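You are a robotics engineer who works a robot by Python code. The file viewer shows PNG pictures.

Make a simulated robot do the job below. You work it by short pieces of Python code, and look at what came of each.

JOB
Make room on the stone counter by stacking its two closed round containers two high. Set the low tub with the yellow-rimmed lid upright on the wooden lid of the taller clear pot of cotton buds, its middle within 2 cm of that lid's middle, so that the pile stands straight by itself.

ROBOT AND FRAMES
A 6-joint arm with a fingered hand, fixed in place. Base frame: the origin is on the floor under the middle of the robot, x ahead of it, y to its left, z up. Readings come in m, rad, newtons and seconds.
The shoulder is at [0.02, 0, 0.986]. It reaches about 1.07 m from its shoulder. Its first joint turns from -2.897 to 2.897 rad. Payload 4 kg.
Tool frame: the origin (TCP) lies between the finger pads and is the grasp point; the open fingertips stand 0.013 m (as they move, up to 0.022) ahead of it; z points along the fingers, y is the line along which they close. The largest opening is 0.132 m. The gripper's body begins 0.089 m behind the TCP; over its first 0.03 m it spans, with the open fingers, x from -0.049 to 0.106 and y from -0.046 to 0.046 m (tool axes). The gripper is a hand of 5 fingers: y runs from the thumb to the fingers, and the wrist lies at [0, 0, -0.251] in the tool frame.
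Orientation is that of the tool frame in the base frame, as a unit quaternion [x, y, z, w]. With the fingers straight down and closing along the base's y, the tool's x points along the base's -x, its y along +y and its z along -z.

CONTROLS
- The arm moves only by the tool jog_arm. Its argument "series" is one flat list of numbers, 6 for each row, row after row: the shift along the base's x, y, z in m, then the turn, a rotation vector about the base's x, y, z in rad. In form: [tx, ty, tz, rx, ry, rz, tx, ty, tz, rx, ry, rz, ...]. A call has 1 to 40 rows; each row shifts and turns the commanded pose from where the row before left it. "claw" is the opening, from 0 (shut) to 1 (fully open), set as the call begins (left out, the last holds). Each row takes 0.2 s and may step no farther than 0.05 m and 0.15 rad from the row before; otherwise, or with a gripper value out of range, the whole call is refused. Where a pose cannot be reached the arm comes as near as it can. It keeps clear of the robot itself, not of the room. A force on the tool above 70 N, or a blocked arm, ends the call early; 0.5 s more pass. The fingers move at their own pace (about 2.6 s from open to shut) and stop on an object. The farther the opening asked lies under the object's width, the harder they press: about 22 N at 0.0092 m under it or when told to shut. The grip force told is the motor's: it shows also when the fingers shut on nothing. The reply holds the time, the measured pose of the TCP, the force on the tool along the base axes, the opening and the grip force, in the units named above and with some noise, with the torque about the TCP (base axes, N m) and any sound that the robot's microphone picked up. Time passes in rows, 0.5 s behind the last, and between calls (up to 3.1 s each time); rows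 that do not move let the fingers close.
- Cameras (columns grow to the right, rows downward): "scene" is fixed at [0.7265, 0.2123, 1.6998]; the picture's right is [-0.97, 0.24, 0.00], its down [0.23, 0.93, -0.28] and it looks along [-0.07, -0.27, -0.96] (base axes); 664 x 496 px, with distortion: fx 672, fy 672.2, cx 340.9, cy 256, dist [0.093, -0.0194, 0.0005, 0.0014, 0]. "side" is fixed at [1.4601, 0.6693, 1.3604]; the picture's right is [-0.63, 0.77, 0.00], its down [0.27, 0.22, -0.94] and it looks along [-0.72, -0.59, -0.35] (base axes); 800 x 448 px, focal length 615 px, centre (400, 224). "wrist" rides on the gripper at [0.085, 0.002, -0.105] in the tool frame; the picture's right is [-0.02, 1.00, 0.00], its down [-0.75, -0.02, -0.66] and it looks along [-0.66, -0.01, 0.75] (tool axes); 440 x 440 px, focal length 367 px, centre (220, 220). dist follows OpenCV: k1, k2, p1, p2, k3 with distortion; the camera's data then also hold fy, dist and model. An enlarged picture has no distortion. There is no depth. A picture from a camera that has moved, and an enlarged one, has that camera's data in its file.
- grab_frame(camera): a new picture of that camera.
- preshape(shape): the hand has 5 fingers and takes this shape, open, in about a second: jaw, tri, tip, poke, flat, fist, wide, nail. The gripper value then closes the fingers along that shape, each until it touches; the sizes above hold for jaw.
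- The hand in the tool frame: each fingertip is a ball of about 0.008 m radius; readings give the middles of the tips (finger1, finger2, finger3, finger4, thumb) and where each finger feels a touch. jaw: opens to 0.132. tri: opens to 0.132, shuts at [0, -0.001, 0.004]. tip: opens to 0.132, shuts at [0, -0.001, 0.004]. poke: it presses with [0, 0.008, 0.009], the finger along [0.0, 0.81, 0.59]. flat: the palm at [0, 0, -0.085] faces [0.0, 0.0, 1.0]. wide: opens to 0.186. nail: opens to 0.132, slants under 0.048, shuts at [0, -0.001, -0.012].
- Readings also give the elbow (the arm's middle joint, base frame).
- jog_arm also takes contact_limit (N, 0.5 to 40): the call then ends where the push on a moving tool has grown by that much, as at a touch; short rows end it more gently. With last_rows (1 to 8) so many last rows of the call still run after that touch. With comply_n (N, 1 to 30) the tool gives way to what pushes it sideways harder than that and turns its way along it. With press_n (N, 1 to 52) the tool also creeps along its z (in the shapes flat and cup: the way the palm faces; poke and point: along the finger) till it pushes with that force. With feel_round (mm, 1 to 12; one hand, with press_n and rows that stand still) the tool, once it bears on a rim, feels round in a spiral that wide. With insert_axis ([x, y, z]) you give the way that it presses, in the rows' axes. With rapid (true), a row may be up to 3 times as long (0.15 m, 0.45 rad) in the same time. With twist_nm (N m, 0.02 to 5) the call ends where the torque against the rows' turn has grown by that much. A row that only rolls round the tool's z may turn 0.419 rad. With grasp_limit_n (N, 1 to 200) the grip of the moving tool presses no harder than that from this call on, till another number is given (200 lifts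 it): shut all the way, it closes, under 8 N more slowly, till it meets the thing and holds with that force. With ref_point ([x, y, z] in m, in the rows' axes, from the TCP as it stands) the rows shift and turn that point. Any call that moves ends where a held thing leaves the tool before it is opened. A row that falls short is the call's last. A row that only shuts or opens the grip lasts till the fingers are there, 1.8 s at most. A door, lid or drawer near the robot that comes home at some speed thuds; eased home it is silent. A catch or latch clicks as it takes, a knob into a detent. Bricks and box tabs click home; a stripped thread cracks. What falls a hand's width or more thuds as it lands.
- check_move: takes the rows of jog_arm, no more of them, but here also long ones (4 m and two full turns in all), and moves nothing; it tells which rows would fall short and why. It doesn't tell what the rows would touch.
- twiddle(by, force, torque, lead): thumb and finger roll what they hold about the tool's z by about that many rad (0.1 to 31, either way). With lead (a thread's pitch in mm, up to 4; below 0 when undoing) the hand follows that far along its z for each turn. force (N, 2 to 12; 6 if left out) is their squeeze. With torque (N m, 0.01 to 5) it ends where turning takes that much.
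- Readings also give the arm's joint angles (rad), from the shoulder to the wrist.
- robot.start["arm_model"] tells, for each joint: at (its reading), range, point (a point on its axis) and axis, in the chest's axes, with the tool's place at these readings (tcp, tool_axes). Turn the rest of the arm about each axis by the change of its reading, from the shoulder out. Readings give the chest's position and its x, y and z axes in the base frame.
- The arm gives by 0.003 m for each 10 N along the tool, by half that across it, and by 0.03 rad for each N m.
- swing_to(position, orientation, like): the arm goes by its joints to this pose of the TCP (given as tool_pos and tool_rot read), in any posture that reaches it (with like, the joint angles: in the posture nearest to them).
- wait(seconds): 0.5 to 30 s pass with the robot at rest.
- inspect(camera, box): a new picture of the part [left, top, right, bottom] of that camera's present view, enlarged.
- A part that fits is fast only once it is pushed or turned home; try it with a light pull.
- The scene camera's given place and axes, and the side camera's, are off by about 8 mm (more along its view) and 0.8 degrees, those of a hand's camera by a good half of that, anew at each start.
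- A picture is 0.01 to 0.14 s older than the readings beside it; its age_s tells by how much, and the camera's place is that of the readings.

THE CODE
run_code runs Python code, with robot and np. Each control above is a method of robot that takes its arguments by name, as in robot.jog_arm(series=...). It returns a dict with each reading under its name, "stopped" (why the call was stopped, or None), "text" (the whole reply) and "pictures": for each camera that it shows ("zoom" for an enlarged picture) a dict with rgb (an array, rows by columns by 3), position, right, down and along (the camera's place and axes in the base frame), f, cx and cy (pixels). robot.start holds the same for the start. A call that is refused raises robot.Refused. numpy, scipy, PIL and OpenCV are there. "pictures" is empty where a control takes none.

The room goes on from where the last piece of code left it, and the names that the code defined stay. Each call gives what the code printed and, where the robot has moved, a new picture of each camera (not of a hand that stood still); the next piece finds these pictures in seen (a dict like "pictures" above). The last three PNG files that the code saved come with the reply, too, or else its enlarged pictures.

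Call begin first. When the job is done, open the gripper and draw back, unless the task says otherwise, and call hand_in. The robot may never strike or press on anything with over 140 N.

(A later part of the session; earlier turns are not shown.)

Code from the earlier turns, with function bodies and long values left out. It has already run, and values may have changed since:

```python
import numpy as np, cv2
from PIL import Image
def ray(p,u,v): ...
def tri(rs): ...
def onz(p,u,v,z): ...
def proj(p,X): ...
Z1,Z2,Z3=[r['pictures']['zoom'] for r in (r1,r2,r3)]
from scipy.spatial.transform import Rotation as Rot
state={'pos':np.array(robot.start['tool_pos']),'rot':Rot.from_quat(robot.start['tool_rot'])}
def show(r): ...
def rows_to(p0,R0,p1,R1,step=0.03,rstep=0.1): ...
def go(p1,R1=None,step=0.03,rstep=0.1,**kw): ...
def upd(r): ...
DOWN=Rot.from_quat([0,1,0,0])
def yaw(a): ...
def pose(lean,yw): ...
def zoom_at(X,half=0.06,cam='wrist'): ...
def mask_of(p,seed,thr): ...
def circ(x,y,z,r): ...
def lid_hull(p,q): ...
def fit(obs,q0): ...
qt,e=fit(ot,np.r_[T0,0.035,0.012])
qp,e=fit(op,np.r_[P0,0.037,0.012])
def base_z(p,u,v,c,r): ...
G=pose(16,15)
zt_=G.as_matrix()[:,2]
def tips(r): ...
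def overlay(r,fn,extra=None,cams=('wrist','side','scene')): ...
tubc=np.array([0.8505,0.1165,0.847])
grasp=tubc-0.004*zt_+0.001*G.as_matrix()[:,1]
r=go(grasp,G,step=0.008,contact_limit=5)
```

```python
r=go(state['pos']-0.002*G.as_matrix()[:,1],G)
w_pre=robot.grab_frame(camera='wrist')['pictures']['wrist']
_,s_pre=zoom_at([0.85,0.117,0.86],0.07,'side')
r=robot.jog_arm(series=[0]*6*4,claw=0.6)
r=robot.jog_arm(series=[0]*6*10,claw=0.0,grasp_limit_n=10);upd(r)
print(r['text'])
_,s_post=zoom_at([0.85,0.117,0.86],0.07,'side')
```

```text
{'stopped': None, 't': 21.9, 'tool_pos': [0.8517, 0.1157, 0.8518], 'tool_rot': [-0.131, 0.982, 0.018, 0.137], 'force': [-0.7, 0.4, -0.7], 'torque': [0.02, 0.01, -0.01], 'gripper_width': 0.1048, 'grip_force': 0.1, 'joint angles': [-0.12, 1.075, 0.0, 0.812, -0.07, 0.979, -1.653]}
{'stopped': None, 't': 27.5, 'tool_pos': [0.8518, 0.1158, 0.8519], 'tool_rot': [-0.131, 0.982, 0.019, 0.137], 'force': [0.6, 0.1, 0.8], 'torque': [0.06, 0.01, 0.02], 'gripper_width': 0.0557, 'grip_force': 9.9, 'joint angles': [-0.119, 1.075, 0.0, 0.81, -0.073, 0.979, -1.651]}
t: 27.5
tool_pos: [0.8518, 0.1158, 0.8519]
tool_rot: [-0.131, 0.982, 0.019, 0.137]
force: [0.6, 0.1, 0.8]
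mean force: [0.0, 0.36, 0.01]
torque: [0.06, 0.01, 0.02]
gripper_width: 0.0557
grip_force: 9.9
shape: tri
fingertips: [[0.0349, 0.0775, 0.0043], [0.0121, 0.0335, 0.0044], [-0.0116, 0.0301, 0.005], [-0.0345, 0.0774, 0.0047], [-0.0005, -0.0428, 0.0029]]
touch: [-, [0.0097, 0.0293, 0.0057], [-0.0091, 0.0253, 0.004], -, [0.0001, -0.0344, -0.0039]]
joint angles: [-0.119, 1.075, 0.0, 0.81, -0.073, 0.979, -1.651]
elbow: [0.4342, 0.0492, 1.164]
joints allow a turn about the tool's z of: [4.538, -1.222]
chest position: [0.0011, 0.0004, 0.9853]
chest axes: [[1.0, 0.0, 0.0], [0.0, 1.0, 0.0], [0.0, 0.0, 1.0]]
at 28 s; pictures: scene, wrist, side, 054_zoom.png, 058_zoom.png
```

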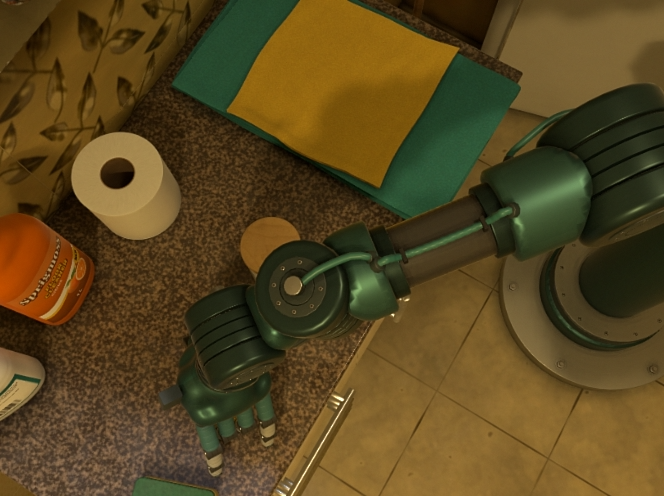

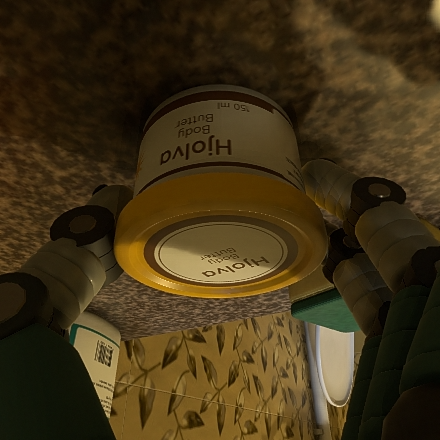

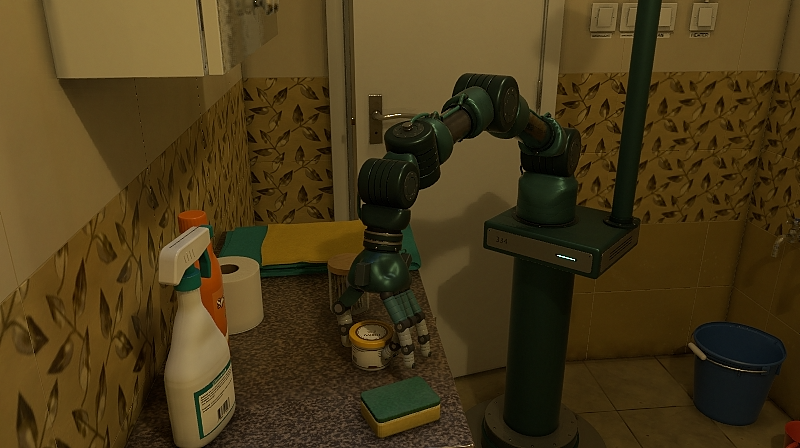

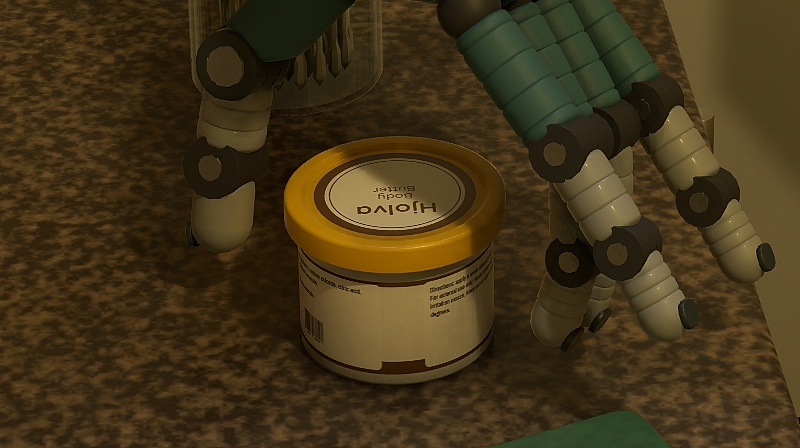

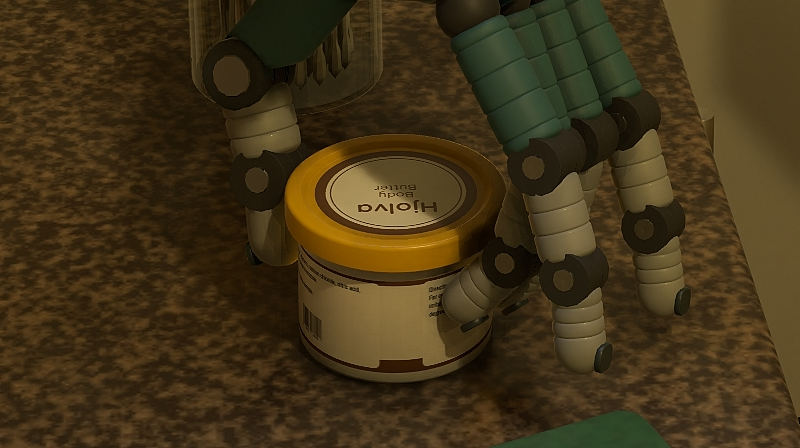

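```python
p_grasp=state['pos'].copy();R_grasp=state['rot']
w_g=robot.grab_frame(camera='wrist')['pictures']['wrist']
r=robot.jog_arm(series=[0,0,0.004,0,0,0]*5+[0]*6*3);upd(r)
print(r['text'])
_,s_l=zoom_at([0.85,0.117,0.88],0.07,'side')
```

```text
{'stopped': None, 't': 29.2, 'tool_pos': [0.8525, 0.1168, 0.8726], 'tool_rot': [-0.131, 0.982, 0.018, 0.137], 'force': [-0.2, 1.3, -2.1], 'torque': [0.03, -0.05, -0.02], 'gripper_width': 0.0557, 'grip_force': 10.1, 'joint angles': [-0.119, 1.061, 0.0, 0.784, -0.075, 1.019, -1.648]}
t: 29.2
tool_pos: [0.8525, 0.1168, 0.8726]
tool_rot: [-0.131, 0.982, 0.018, 0.137]
force: [-0.2, 1.3, -2.1]
mean force: [0.41, 0.02, -1.77]
torque: [0.03, -0.05, -0.02]
gripper_width: 0.0557
grip_force: 10.1
shape: tri
fingertips: [[0.0349, 0.0772, 0.004], [0.0121, 0.0335, 0.0044], [-0.0116, 0.0301, 0.005], [-0.0345, 0.0774, 0.0047], [-0.0005, -0.0428, 0.0029]]
touch: [-, [0.0093, 0.0295, 0.0052], [-0.0087, 0.0253, 0.004], -, [-0.0003, -0.0351, -0.0037]]
joint angles: [-0.119, 1.061, 0.0, 0.784, -0.075, 1.019, -1.648]
elbow: [0.4325, 0.0504, 1.1725]
joints allow a turn about the tool's z of: [4.538, -1.222]
chest position: [0.0011, 0.0004, 0.9853]
chest axes: [[1.0, 0.0, 0.0], [0.0, 1.0, 0.0], [0.0, 0.0, 1.0]]
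at 29 s; pictures: scene, wrist, side, 063_zoom.png
```

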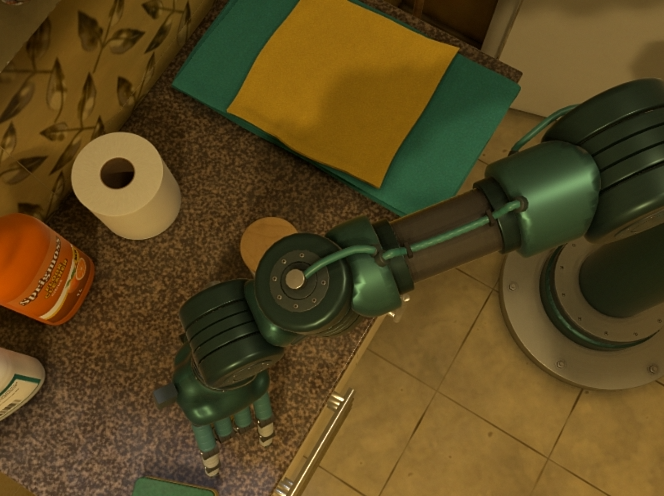

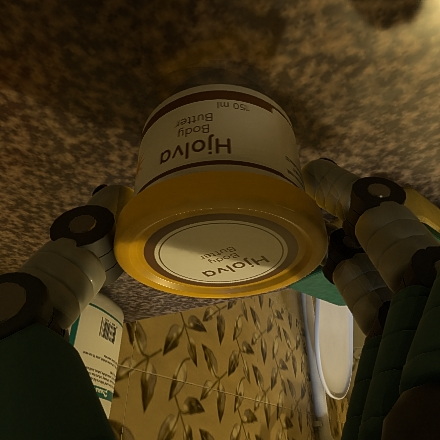

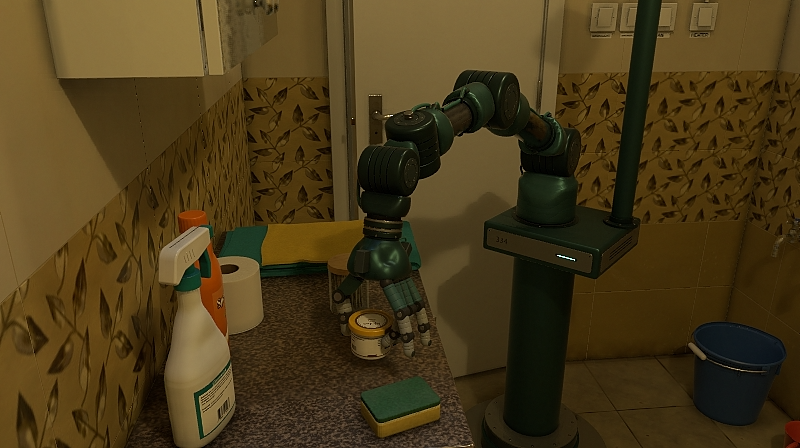

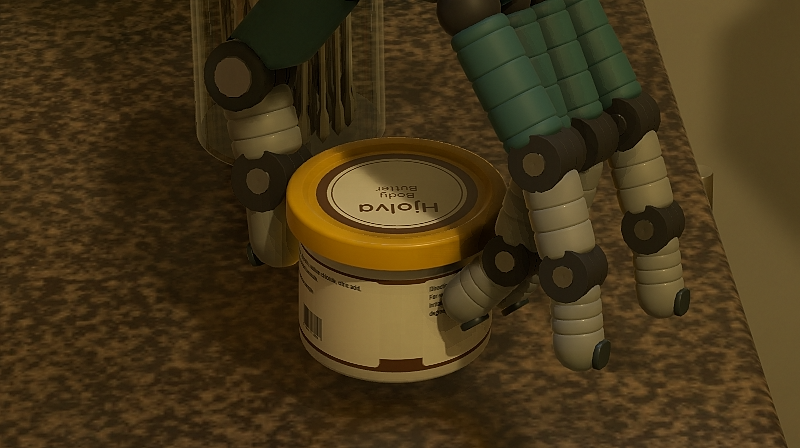

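```python
print('scene delta',onz(Z1,372.5,111,0.914)-onz(Z1,259,401,0.875))
place=p_grasp+np.array([-0.1055,-0.149,0.089]);print(place)
up=np.array([0.845,0.116,0.975]);ov=np.r_[place[:2],0.975]
ser=rows_to(state['pos'],state['rot'],up,R_grasp,0.012)+[0]*6+rows_to(up,R_grasp,ov,R_grasp,0.015)+[0]*6*2
print(robot.check_move(series=ser)['text'])
r=robot.jog_arm(series=ser);upd(r);print(r['text'])
_,s_o=zoom_at([0.747,-0.03,0.93],0.09,'side')
```

```text
scene delta [-0.10581285 -0.15026203  0.039     ]
[ 0.7463 -0.0332  0.9409]
every row is in reach
fingertips at the last pose, as now bent (base frame): [[0.694, 0.032, 0.961], [0.727, -0.004, 0.967], [0.75, -0.001, 0.973], [0.759, 0.049, 0.981], [0.758, -0.074, 0.972]]
{'stopped': None, 't': 34.1, 'tool_pos': [0.7456, -0.0327, 0.9751], 'tool_rot': [-0.131, 0.982, 0.018, 0.138], 'force': [-0.3, -0.7, -0.8], 'torque': [-0.01, 0.0, -0.01], 'gripper_width': 0.0557, 'grip_force': 9.6, 'joint angles': [0.098, 0.677, 0.0, 1.285, -0.161, 0.913, -1.794]}
t: 34.1
tool_pos: [0.7456, -0.0327, 0.9751]
tool_rot: [-0.131, 0.982, 0.018, 0.138]
force: [-0.3, -0.7, -0.8]
mean force: [-0.04, -0.19, -1.66]
torque: [-0.01, 0.0, -0.01]
gripper_width: 0.0557
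grip_force: 9.6
shape: tri
fingertips: [[0.0349, 0.0772, 0.004], [0.0121, 0.0335, 0.0044], [-0.0116, 0.0301, 0.005], [-0.0345, 0.0774, 0.0047], [-0.0005, -0.0428, 0.0029]]
touch: [-, [0.0097, 0.0284, 0.0053], [-0.0091, 0.0252, 0.0043], -, [0.0003, -0.035, -0.0038]]
joint angles: [0.098, 0.677, 0.0, 1.285, -0.161, 0.913, -1.794]
elbow: [0.3359, -0.0329, 1.3147]
joints allow a turn about the tool's z of: [4.712, -1.222]
chest position: [0.0011, 0.0004, 0.9853]
chest axes: [[1.0, 0.0, 0.0], [0.0, 1.0, 0.0], [0.0, 0.0, 1.0]]
at 34 s; pictures: scene, wrist, side, 068_zoom.png
```

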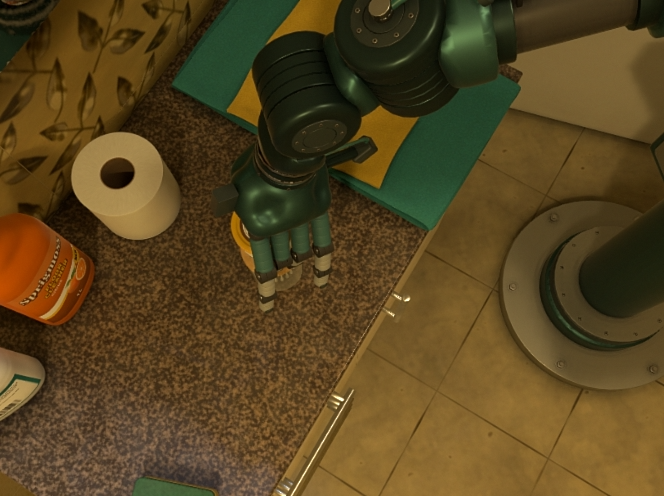

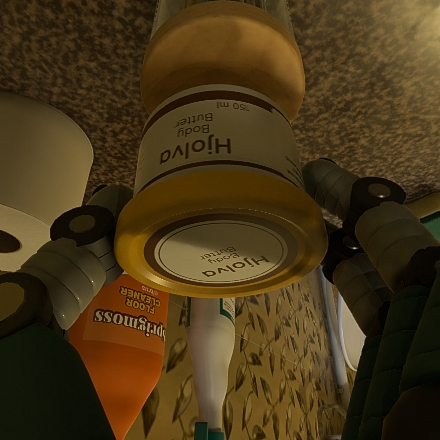

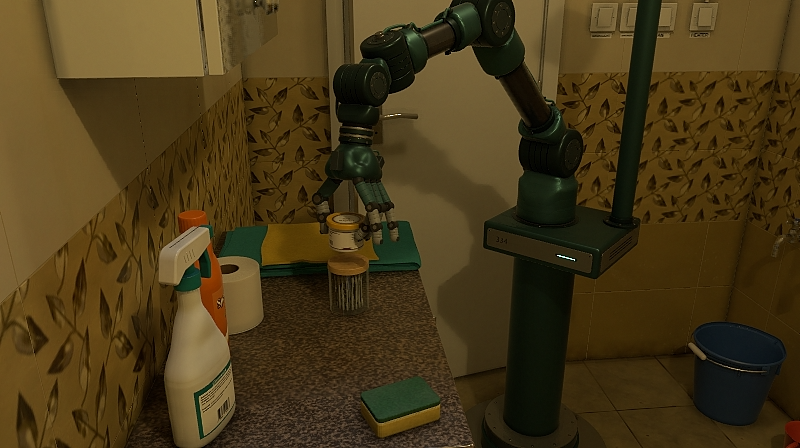

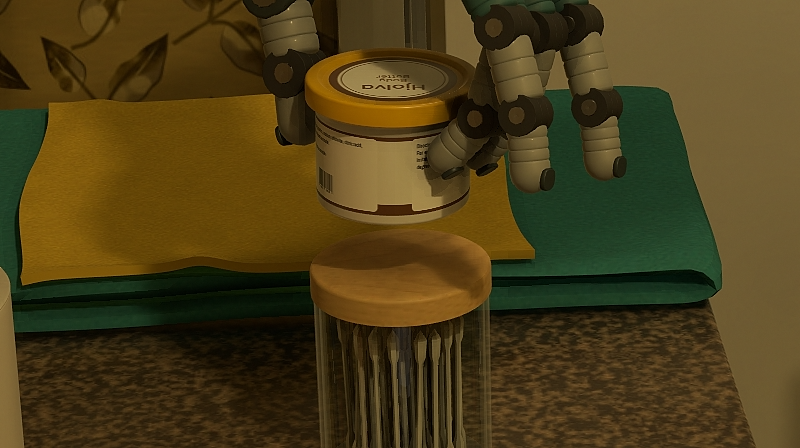

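```python
place[:2]=state['pos'][:2]+0.002*G.as_matrix()[:2,1]
r=go(np.r_[place[:2],0.948],R_grasp,step=0.005,contact_limit=3)
r=robot.wait(seconds=1);print(r['text'])
_,s_o=zoom_at([0.747,-0.03,0.925],0.06,'side')
w=robot.grab_frame(camera='wrist')['pictures']['wrist']
im=(255*(w['rgb']/255.)**0.7).astype(np.uint8)
d=np.array(r['tool_pos'])-p_grasp
for E,col in ((circ(*qp[:4]),(255,0,0)),(circ(qt[0]+d[0],qt[1]+d[1],qt[2]+d[2],0.035),(0,255,255)),(circ(qt[0]+d[0],qt[1]+d[1],0.825+d[2],0.031),(0,255,0))):
    cv2.polylines(im,[proj(w,E).round().astype(np.int32)],True,col,1)
Image.fromarray(np.hstack([np.pad(im,((0,8),(0,0),(0,0))),s_o['rgb']])).save('ov.png')
```

```text
{'stopped': None, 't': 35.7, 'tool_pos': [0.7458, -0.032, 0.9482], 'tool_rot': [-0.131, 0.982, 0.018, 0.137], 'force': [-0.1, 1.6, -1.4], 'torque': [-0.02, 0.02, -0.02], 'gripper_width': 0.0557, 'grip_force': 10.1, 'joint angles': [0.094, 0.695, 0.0, 1.326, -0.147, 0.853, -1.806]}
t: 36.7
tool_pos: [0.7457, -0.0321, 0.9483]
tool_rot: [-0.131, 0.982, 0.018, 0.137]
force: [0.6, 0.4, -1.5]
mean force: [-0.02, -0.13, -1.39]
torque: [0.01, 0.0, -0.01]
gripper_width: 0.0557
grip_force: 10.2
shape: tri
fingertips: [[0.0349, 0.0772, 0.004], [0.0121, 0.0335, 0.0044], [-0.0116, 0.0293, 0.0049], [-0.0345, 0.0774, 0.0047], [-0.0005, -0.0428, 0.0029]]
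touch: [-, [0.0101, 0.0292, 0.0046], [-0.0097, 0.0254, 0.0032], -, [0.0002, -0.0352, -0.0046]]
joint angles: [0.094, 0.695, 0.0, 1.326, -0.147, 0.853, -1.806]
elbow: [0.3414, -0.0314, 1.3104]
chest position: [0.0011, 0.0004, 0.9853]
chest axes: [[1.0, 0.0, 0.0], [0.0, 1.0, 0.0], [0.0, 0.0, 1.0]]
at 37 s; pictures: scene, wrist, side, ov.png
```

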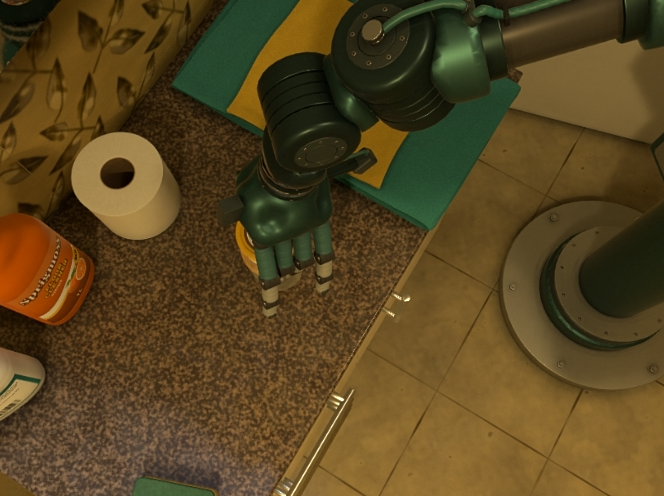

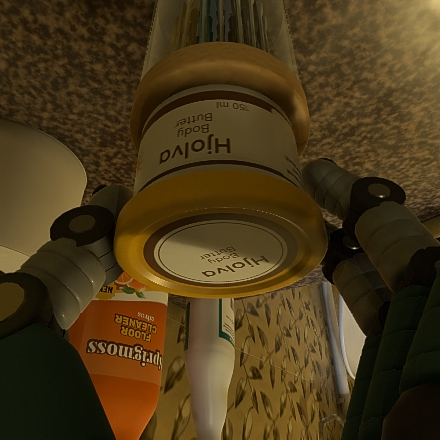

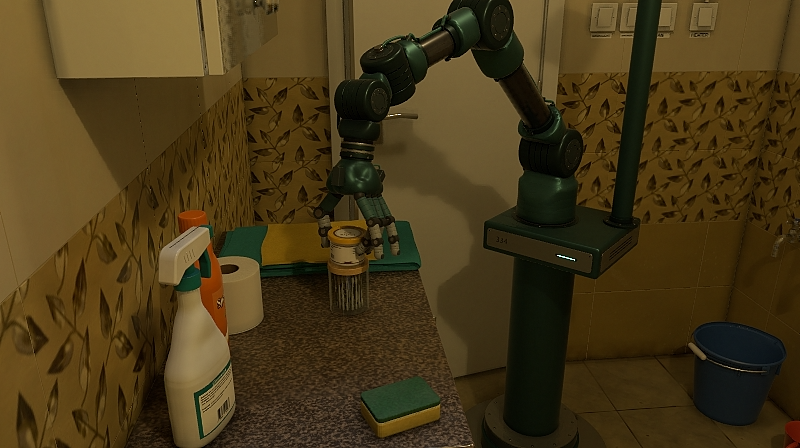

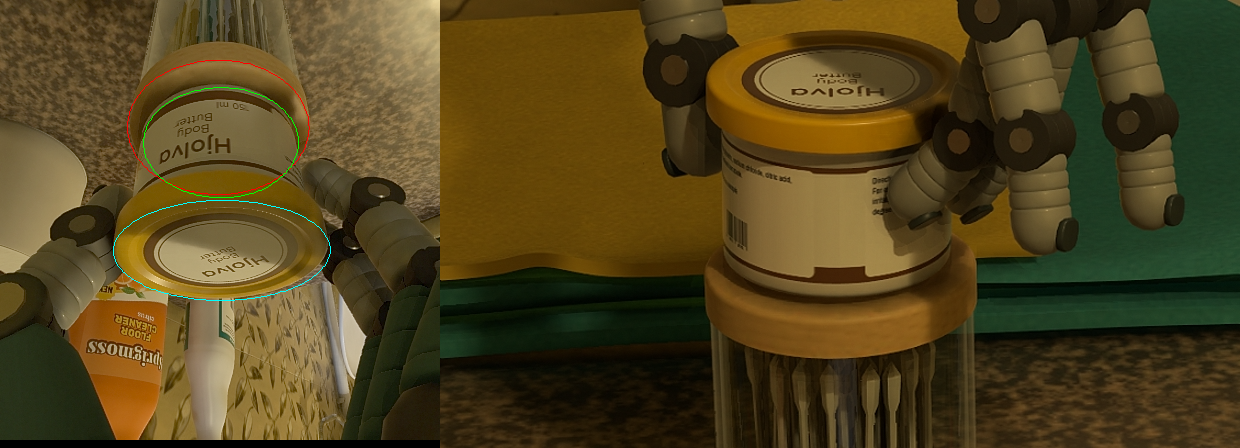

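```python
r=robot.jog_arm(series=[0,0,-0.001,0,0,0]*13,contact_limit=2.5);upd(r)
r=robot.wait(seconds=1);print(r['text'])
_,s_o=zoom_at([0.747,-0.03,0.925],0.06,'side')
```

```text
{'stopped': "stopped in row 5: the force on the tool changed by as much as was asked; the commanded pose now lies on the row's line, as far along as the tool got", 't': 38.2, 'tool_pos': [0.7455, -0.0327, 0.9467], 'tool_rot': [-0.131, 0.982, 0.019, 0.137], 'force': [-0.5, -0.4, 0.7], 'torque': [0.07, 0.05, 0.0], 'gripper_width': 0.0557, 'grip_force': 9.8, 'joint angles': [0.096, 0.696, 0.0, 1.326, -0.148, 0.852, -1.806]}
t: 39.2
tool_pos: [0.7455, -0.0327, 0.9468]
tool_rot: [-0.131, 0.982, 0.018, 0.137]
force: [0.6, 0.3, -0.1]
mean force: [0.33, -0.02, 0.25]
torque: [0.04, -0.01, -0.01]
gripper_width: 0.0557
grip_force: 9.6
shape: tri
fingertips: [[0.0349, 0.0772, 0.004], [0.0121, 0.0335, 0.0044], [-0.0116, 0.0293, 0.0049], [-0.0345, 0.0774, 0.0047], [-0.0005, -0.0428, 0.0029]]
touch: [-, [0.0106, 0.0281, 0.0047], [-0.0096, 0.0251, 0.0033], -, [0.0007, -0.0354, -0.0042]]
joint angles: [0.096, 0.696, 0.0, 1.326, -0.148, 0.852, -1.806]
elbow: [0.3403, -0.031, 1.3097]
chest position: [0.0011, 0.0004, 0.9853]
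chest axes: [[1.0, 0.0, 0.0], [0.0, 1.0, 0.0], [0.0, 0.0, 1.0]]
at 39 s; pictures: scene, wrist, side, 079_zoom.png
```

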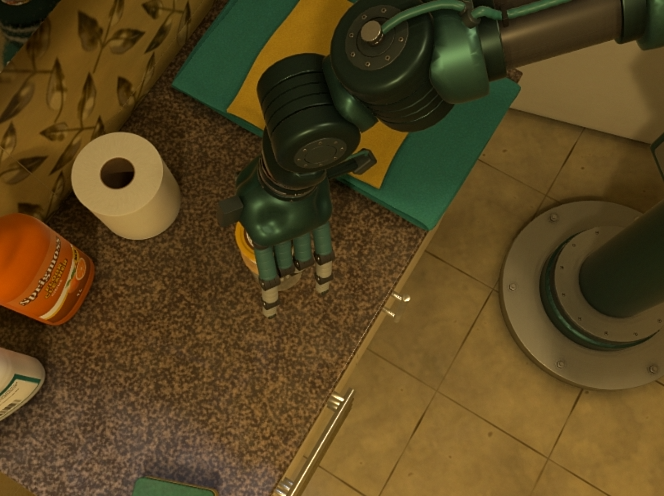

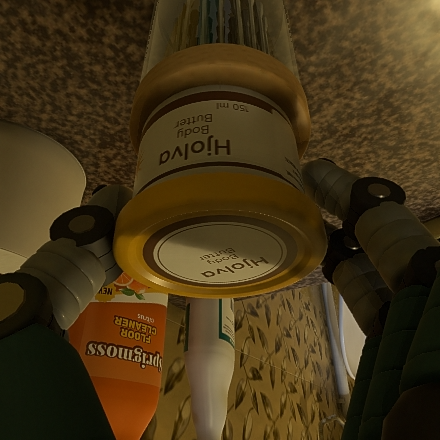

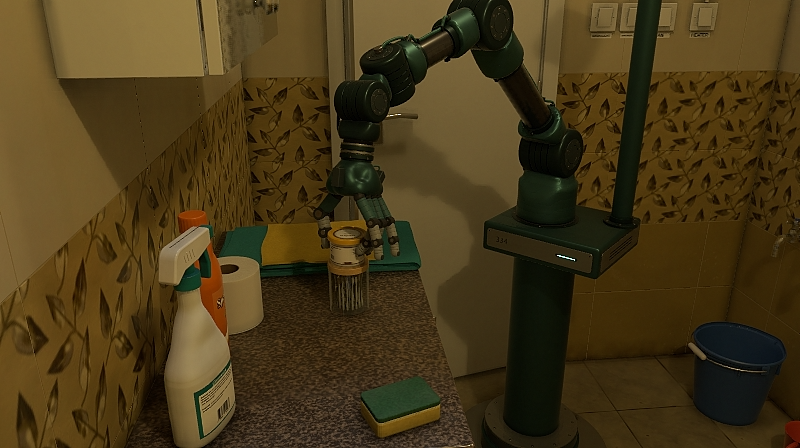

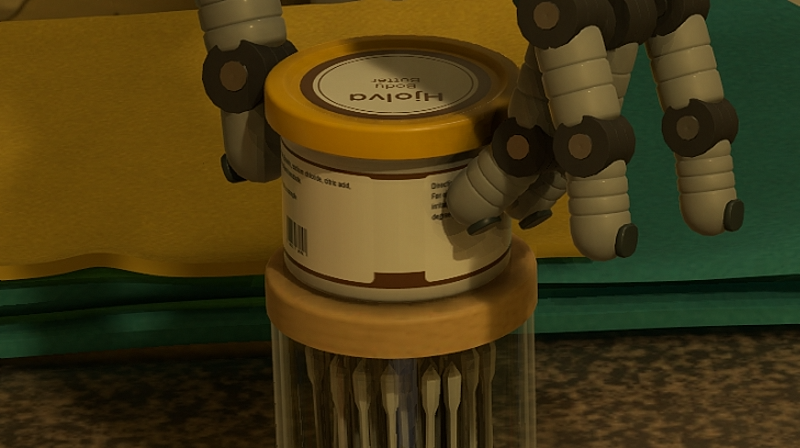

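```python
r=robot.jog_arm(series=[0]*6*5,claw=0.55);print(r['gripper_width'],r.get('touch'),r.get('mean force'))
r=robot.jog_arm(series=[0]*6*7,claw=0.9);upd(r);print(r['text'])
_,s_o=zoom_at([0.747,-0.03,0.925],0.08,'side')
```

```text
0.0729 None [-0.09, 0.09, -0.15]
{'stopped': None, 't': 43.9, 'tool_pos': [0.7456, -0.0328, 0.9467], 'tool_rot': [-0.131, 0.982, 0.018, 0.137], 'force': [-0.6, -0.3, -0.3], 'torque': [-0.03, -0.01, 0.0], 'gripper_width': 0.1188, 'grip_force': 0.0, 'joint angles': [0.094, 0.696, 0.0, 1.328, -0.147, 0.85, -1.808]}
t: 43.9
tool_pos: [0.7456, -0.0328, 0.9467]
tool_rot: [-0.131, 0.982, 0.018, 0.137]
force: [-0.6, -0.3, -0.3]
mean force: [0.21, 0.06, 0.01]
torque: [-0.03, -0.01, 0.0]
gripper_width: 0.1188
grip_force: 0.0
shape: tri
fingertips: [[0.0348, 0.1029, -0.0115], [0.0114, 0.069, 0.0052], [-0.0124, 0.0677, 0.0049], [-0.0348, 0.0999, -0.0104], [0.0002, -0.0699, 0.0028]]
joint angles: [0.094, 0.696, 0.0, 1.328, -0.147, 0.85, -1.808]
elbow: [0.3403, -0.0306, 1.3088]
joints allow a turn about the tool's z of: [4.712, -1.047]
chest position: [0.0011, 0.0004, 0.9853]
chest axes: [[1.0, 0.0, 0.0], [0.0, 1.0, 0.0], [0.0, 0.0, 1.0]]
at 44 s; pictures: scene, wrist, side, 084_zoom.png
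```

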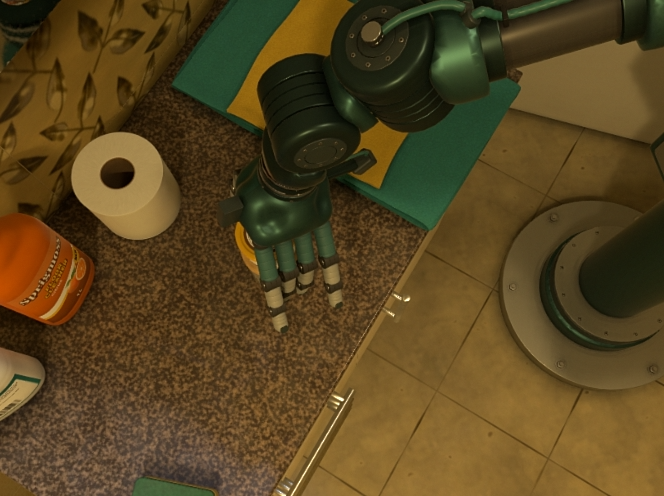

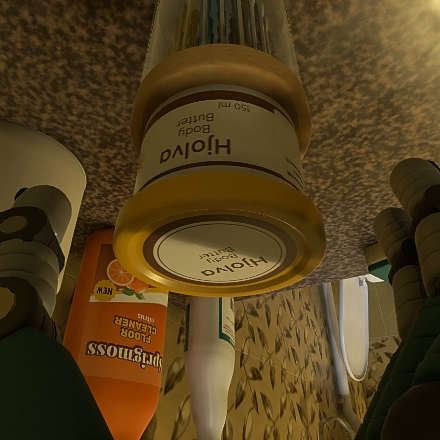

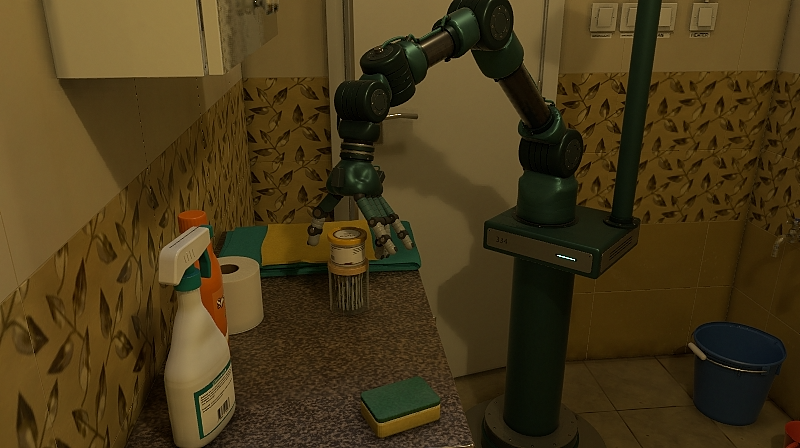

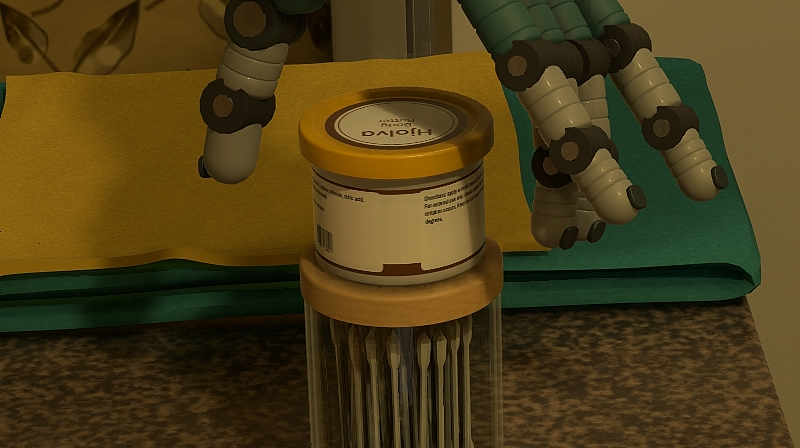

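```python
r=go(state['pos']+np.array([-0.02,-0.005,0.10]),R_grasp,step=0.012)
r=go([0.56,0.08,1.12],DOWN,step=0.025,claw=1.0)
r=robot.wait(seconds=3)
_,f_side=zoom_at([0.747,-0.03,0.90],0.10,'side')
_,f_scene=zoom_at([0.752,-0.04,0.92],0.09,'scene')
_,f_wrist=zoom_at([0.747,-0.03,0.92],0.09,'wrist')
# tub lid middle now vs the pot lid middle seen at the start, per camera
for nm,p in (('side',f_side),('scene',f_scene),('wrist',f_wrist)):
    print(nm,proj(p,[0.746,-0.030,0.968]).round(),proj(p,[0.746,-0.030,0.917]).round())
```

```text
{'stopped': None, 't': 46.2, 'tool_pos': [0.7263, -0.0393, 1.0461], 'tool_rot': [-0.131, 0.982, 0.018, 0.137], 'force': [-0.2, -0.2, 0.4], 'torque': [0.01, -0.01, 0.01], 'gripper_width': 0.1188, 'grip_force': 0.0, 'joint angles': [0.115, 0.592, 0.0, 1.237, -0.202, 1.044, -1.763]}
{'stopped': None, 't': 48.5, 'tool_pos': [0.5595, 0.0809, 1.122], 'tool_rot': [0.0, 1.0, 0.002, 0.006], 'force': [0.9, 0.1, -0.2], 'torque': [-0.01, 0.01, -0.01], 'gripper_width': 0.132, 'grip_force': 0.1, 'joint angles': [-0.148, 0.326, 0.0, 1.442, -0.005, 1.363, -1.415]}
side [[398.  85.]] [[402. 191.]]
scene [[342. 233.]] [[355. 276.]]
wrist [[195. 306.]] [[222. 215.]]
at 52 s; pictures: scene, wrist, side, 090_zoom.png, 092_zoom.png, 094_zoom.png
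```

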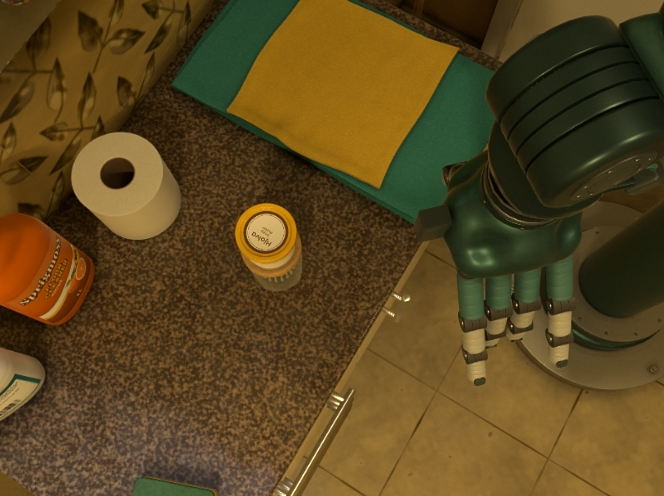

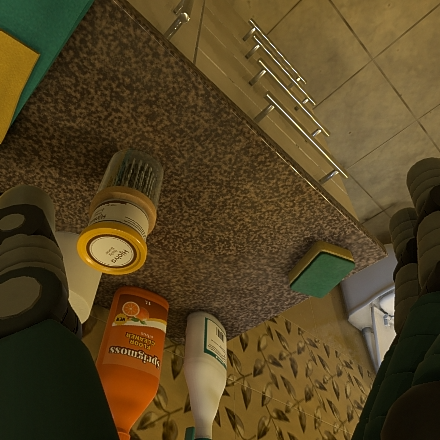

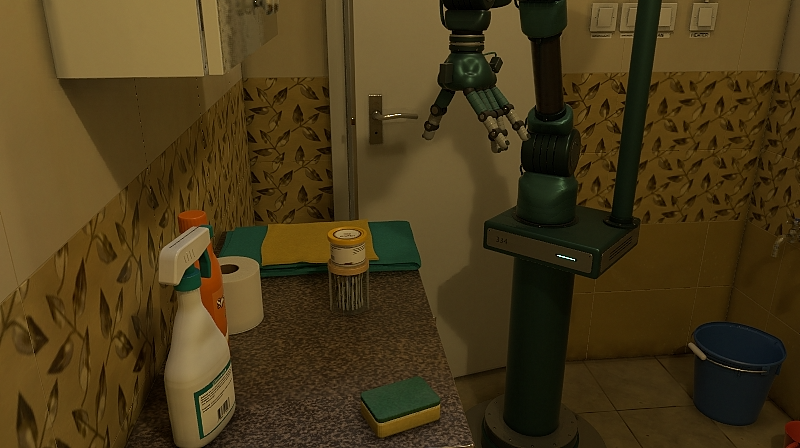

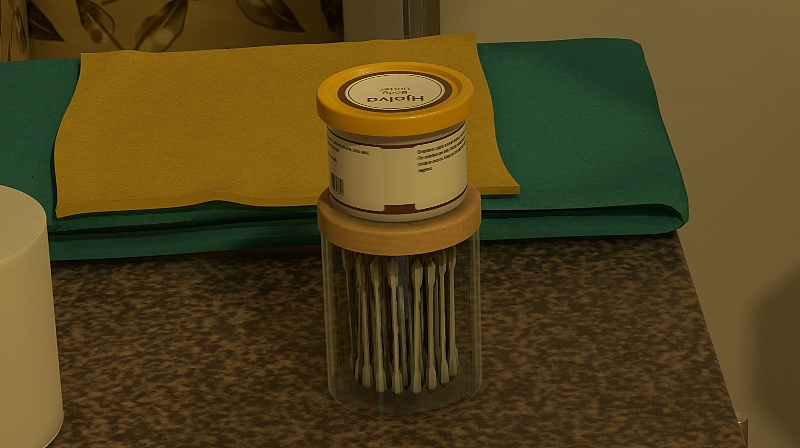

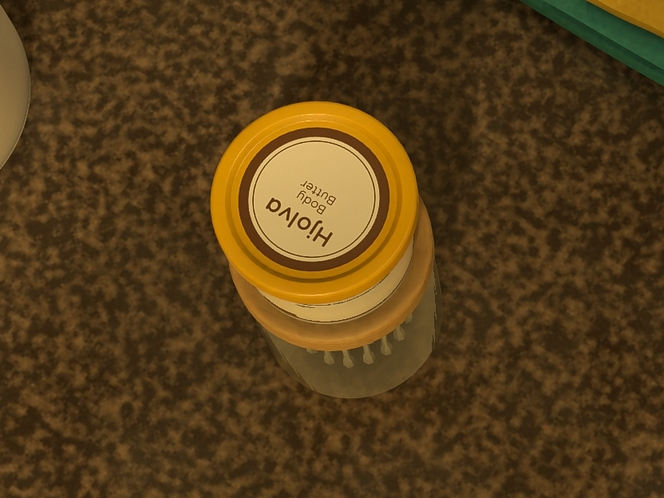

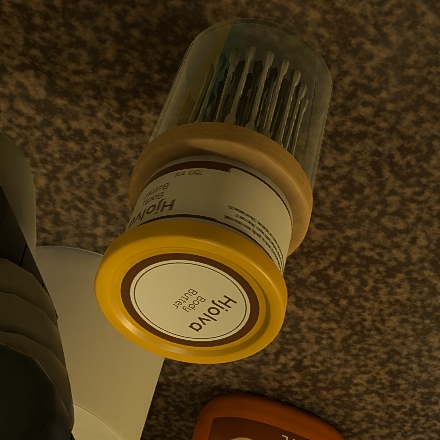

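```python
for nm,a,ua,b,ub in (('scene',f_scene,(314,199),Z1,(372.5,111)),('side',f_side,(395,89),Z2,(339,73)),('wrist',f_wrist,(190,301),Z3,(91,239))):
    print(nm,((onz(a,*ua,0.965)-onz(b,*ub,0.915))[:2]*1000).round(1),'mm')
```

```text
scene [ 0.5 -0.6] mm
side [-4.2 -4.3] mm
wrist [ 6. -4.] mm
at 52 s; pictures: none, as the robot has not moved
```

Request:
hand_in()

```text
Handed in.
```

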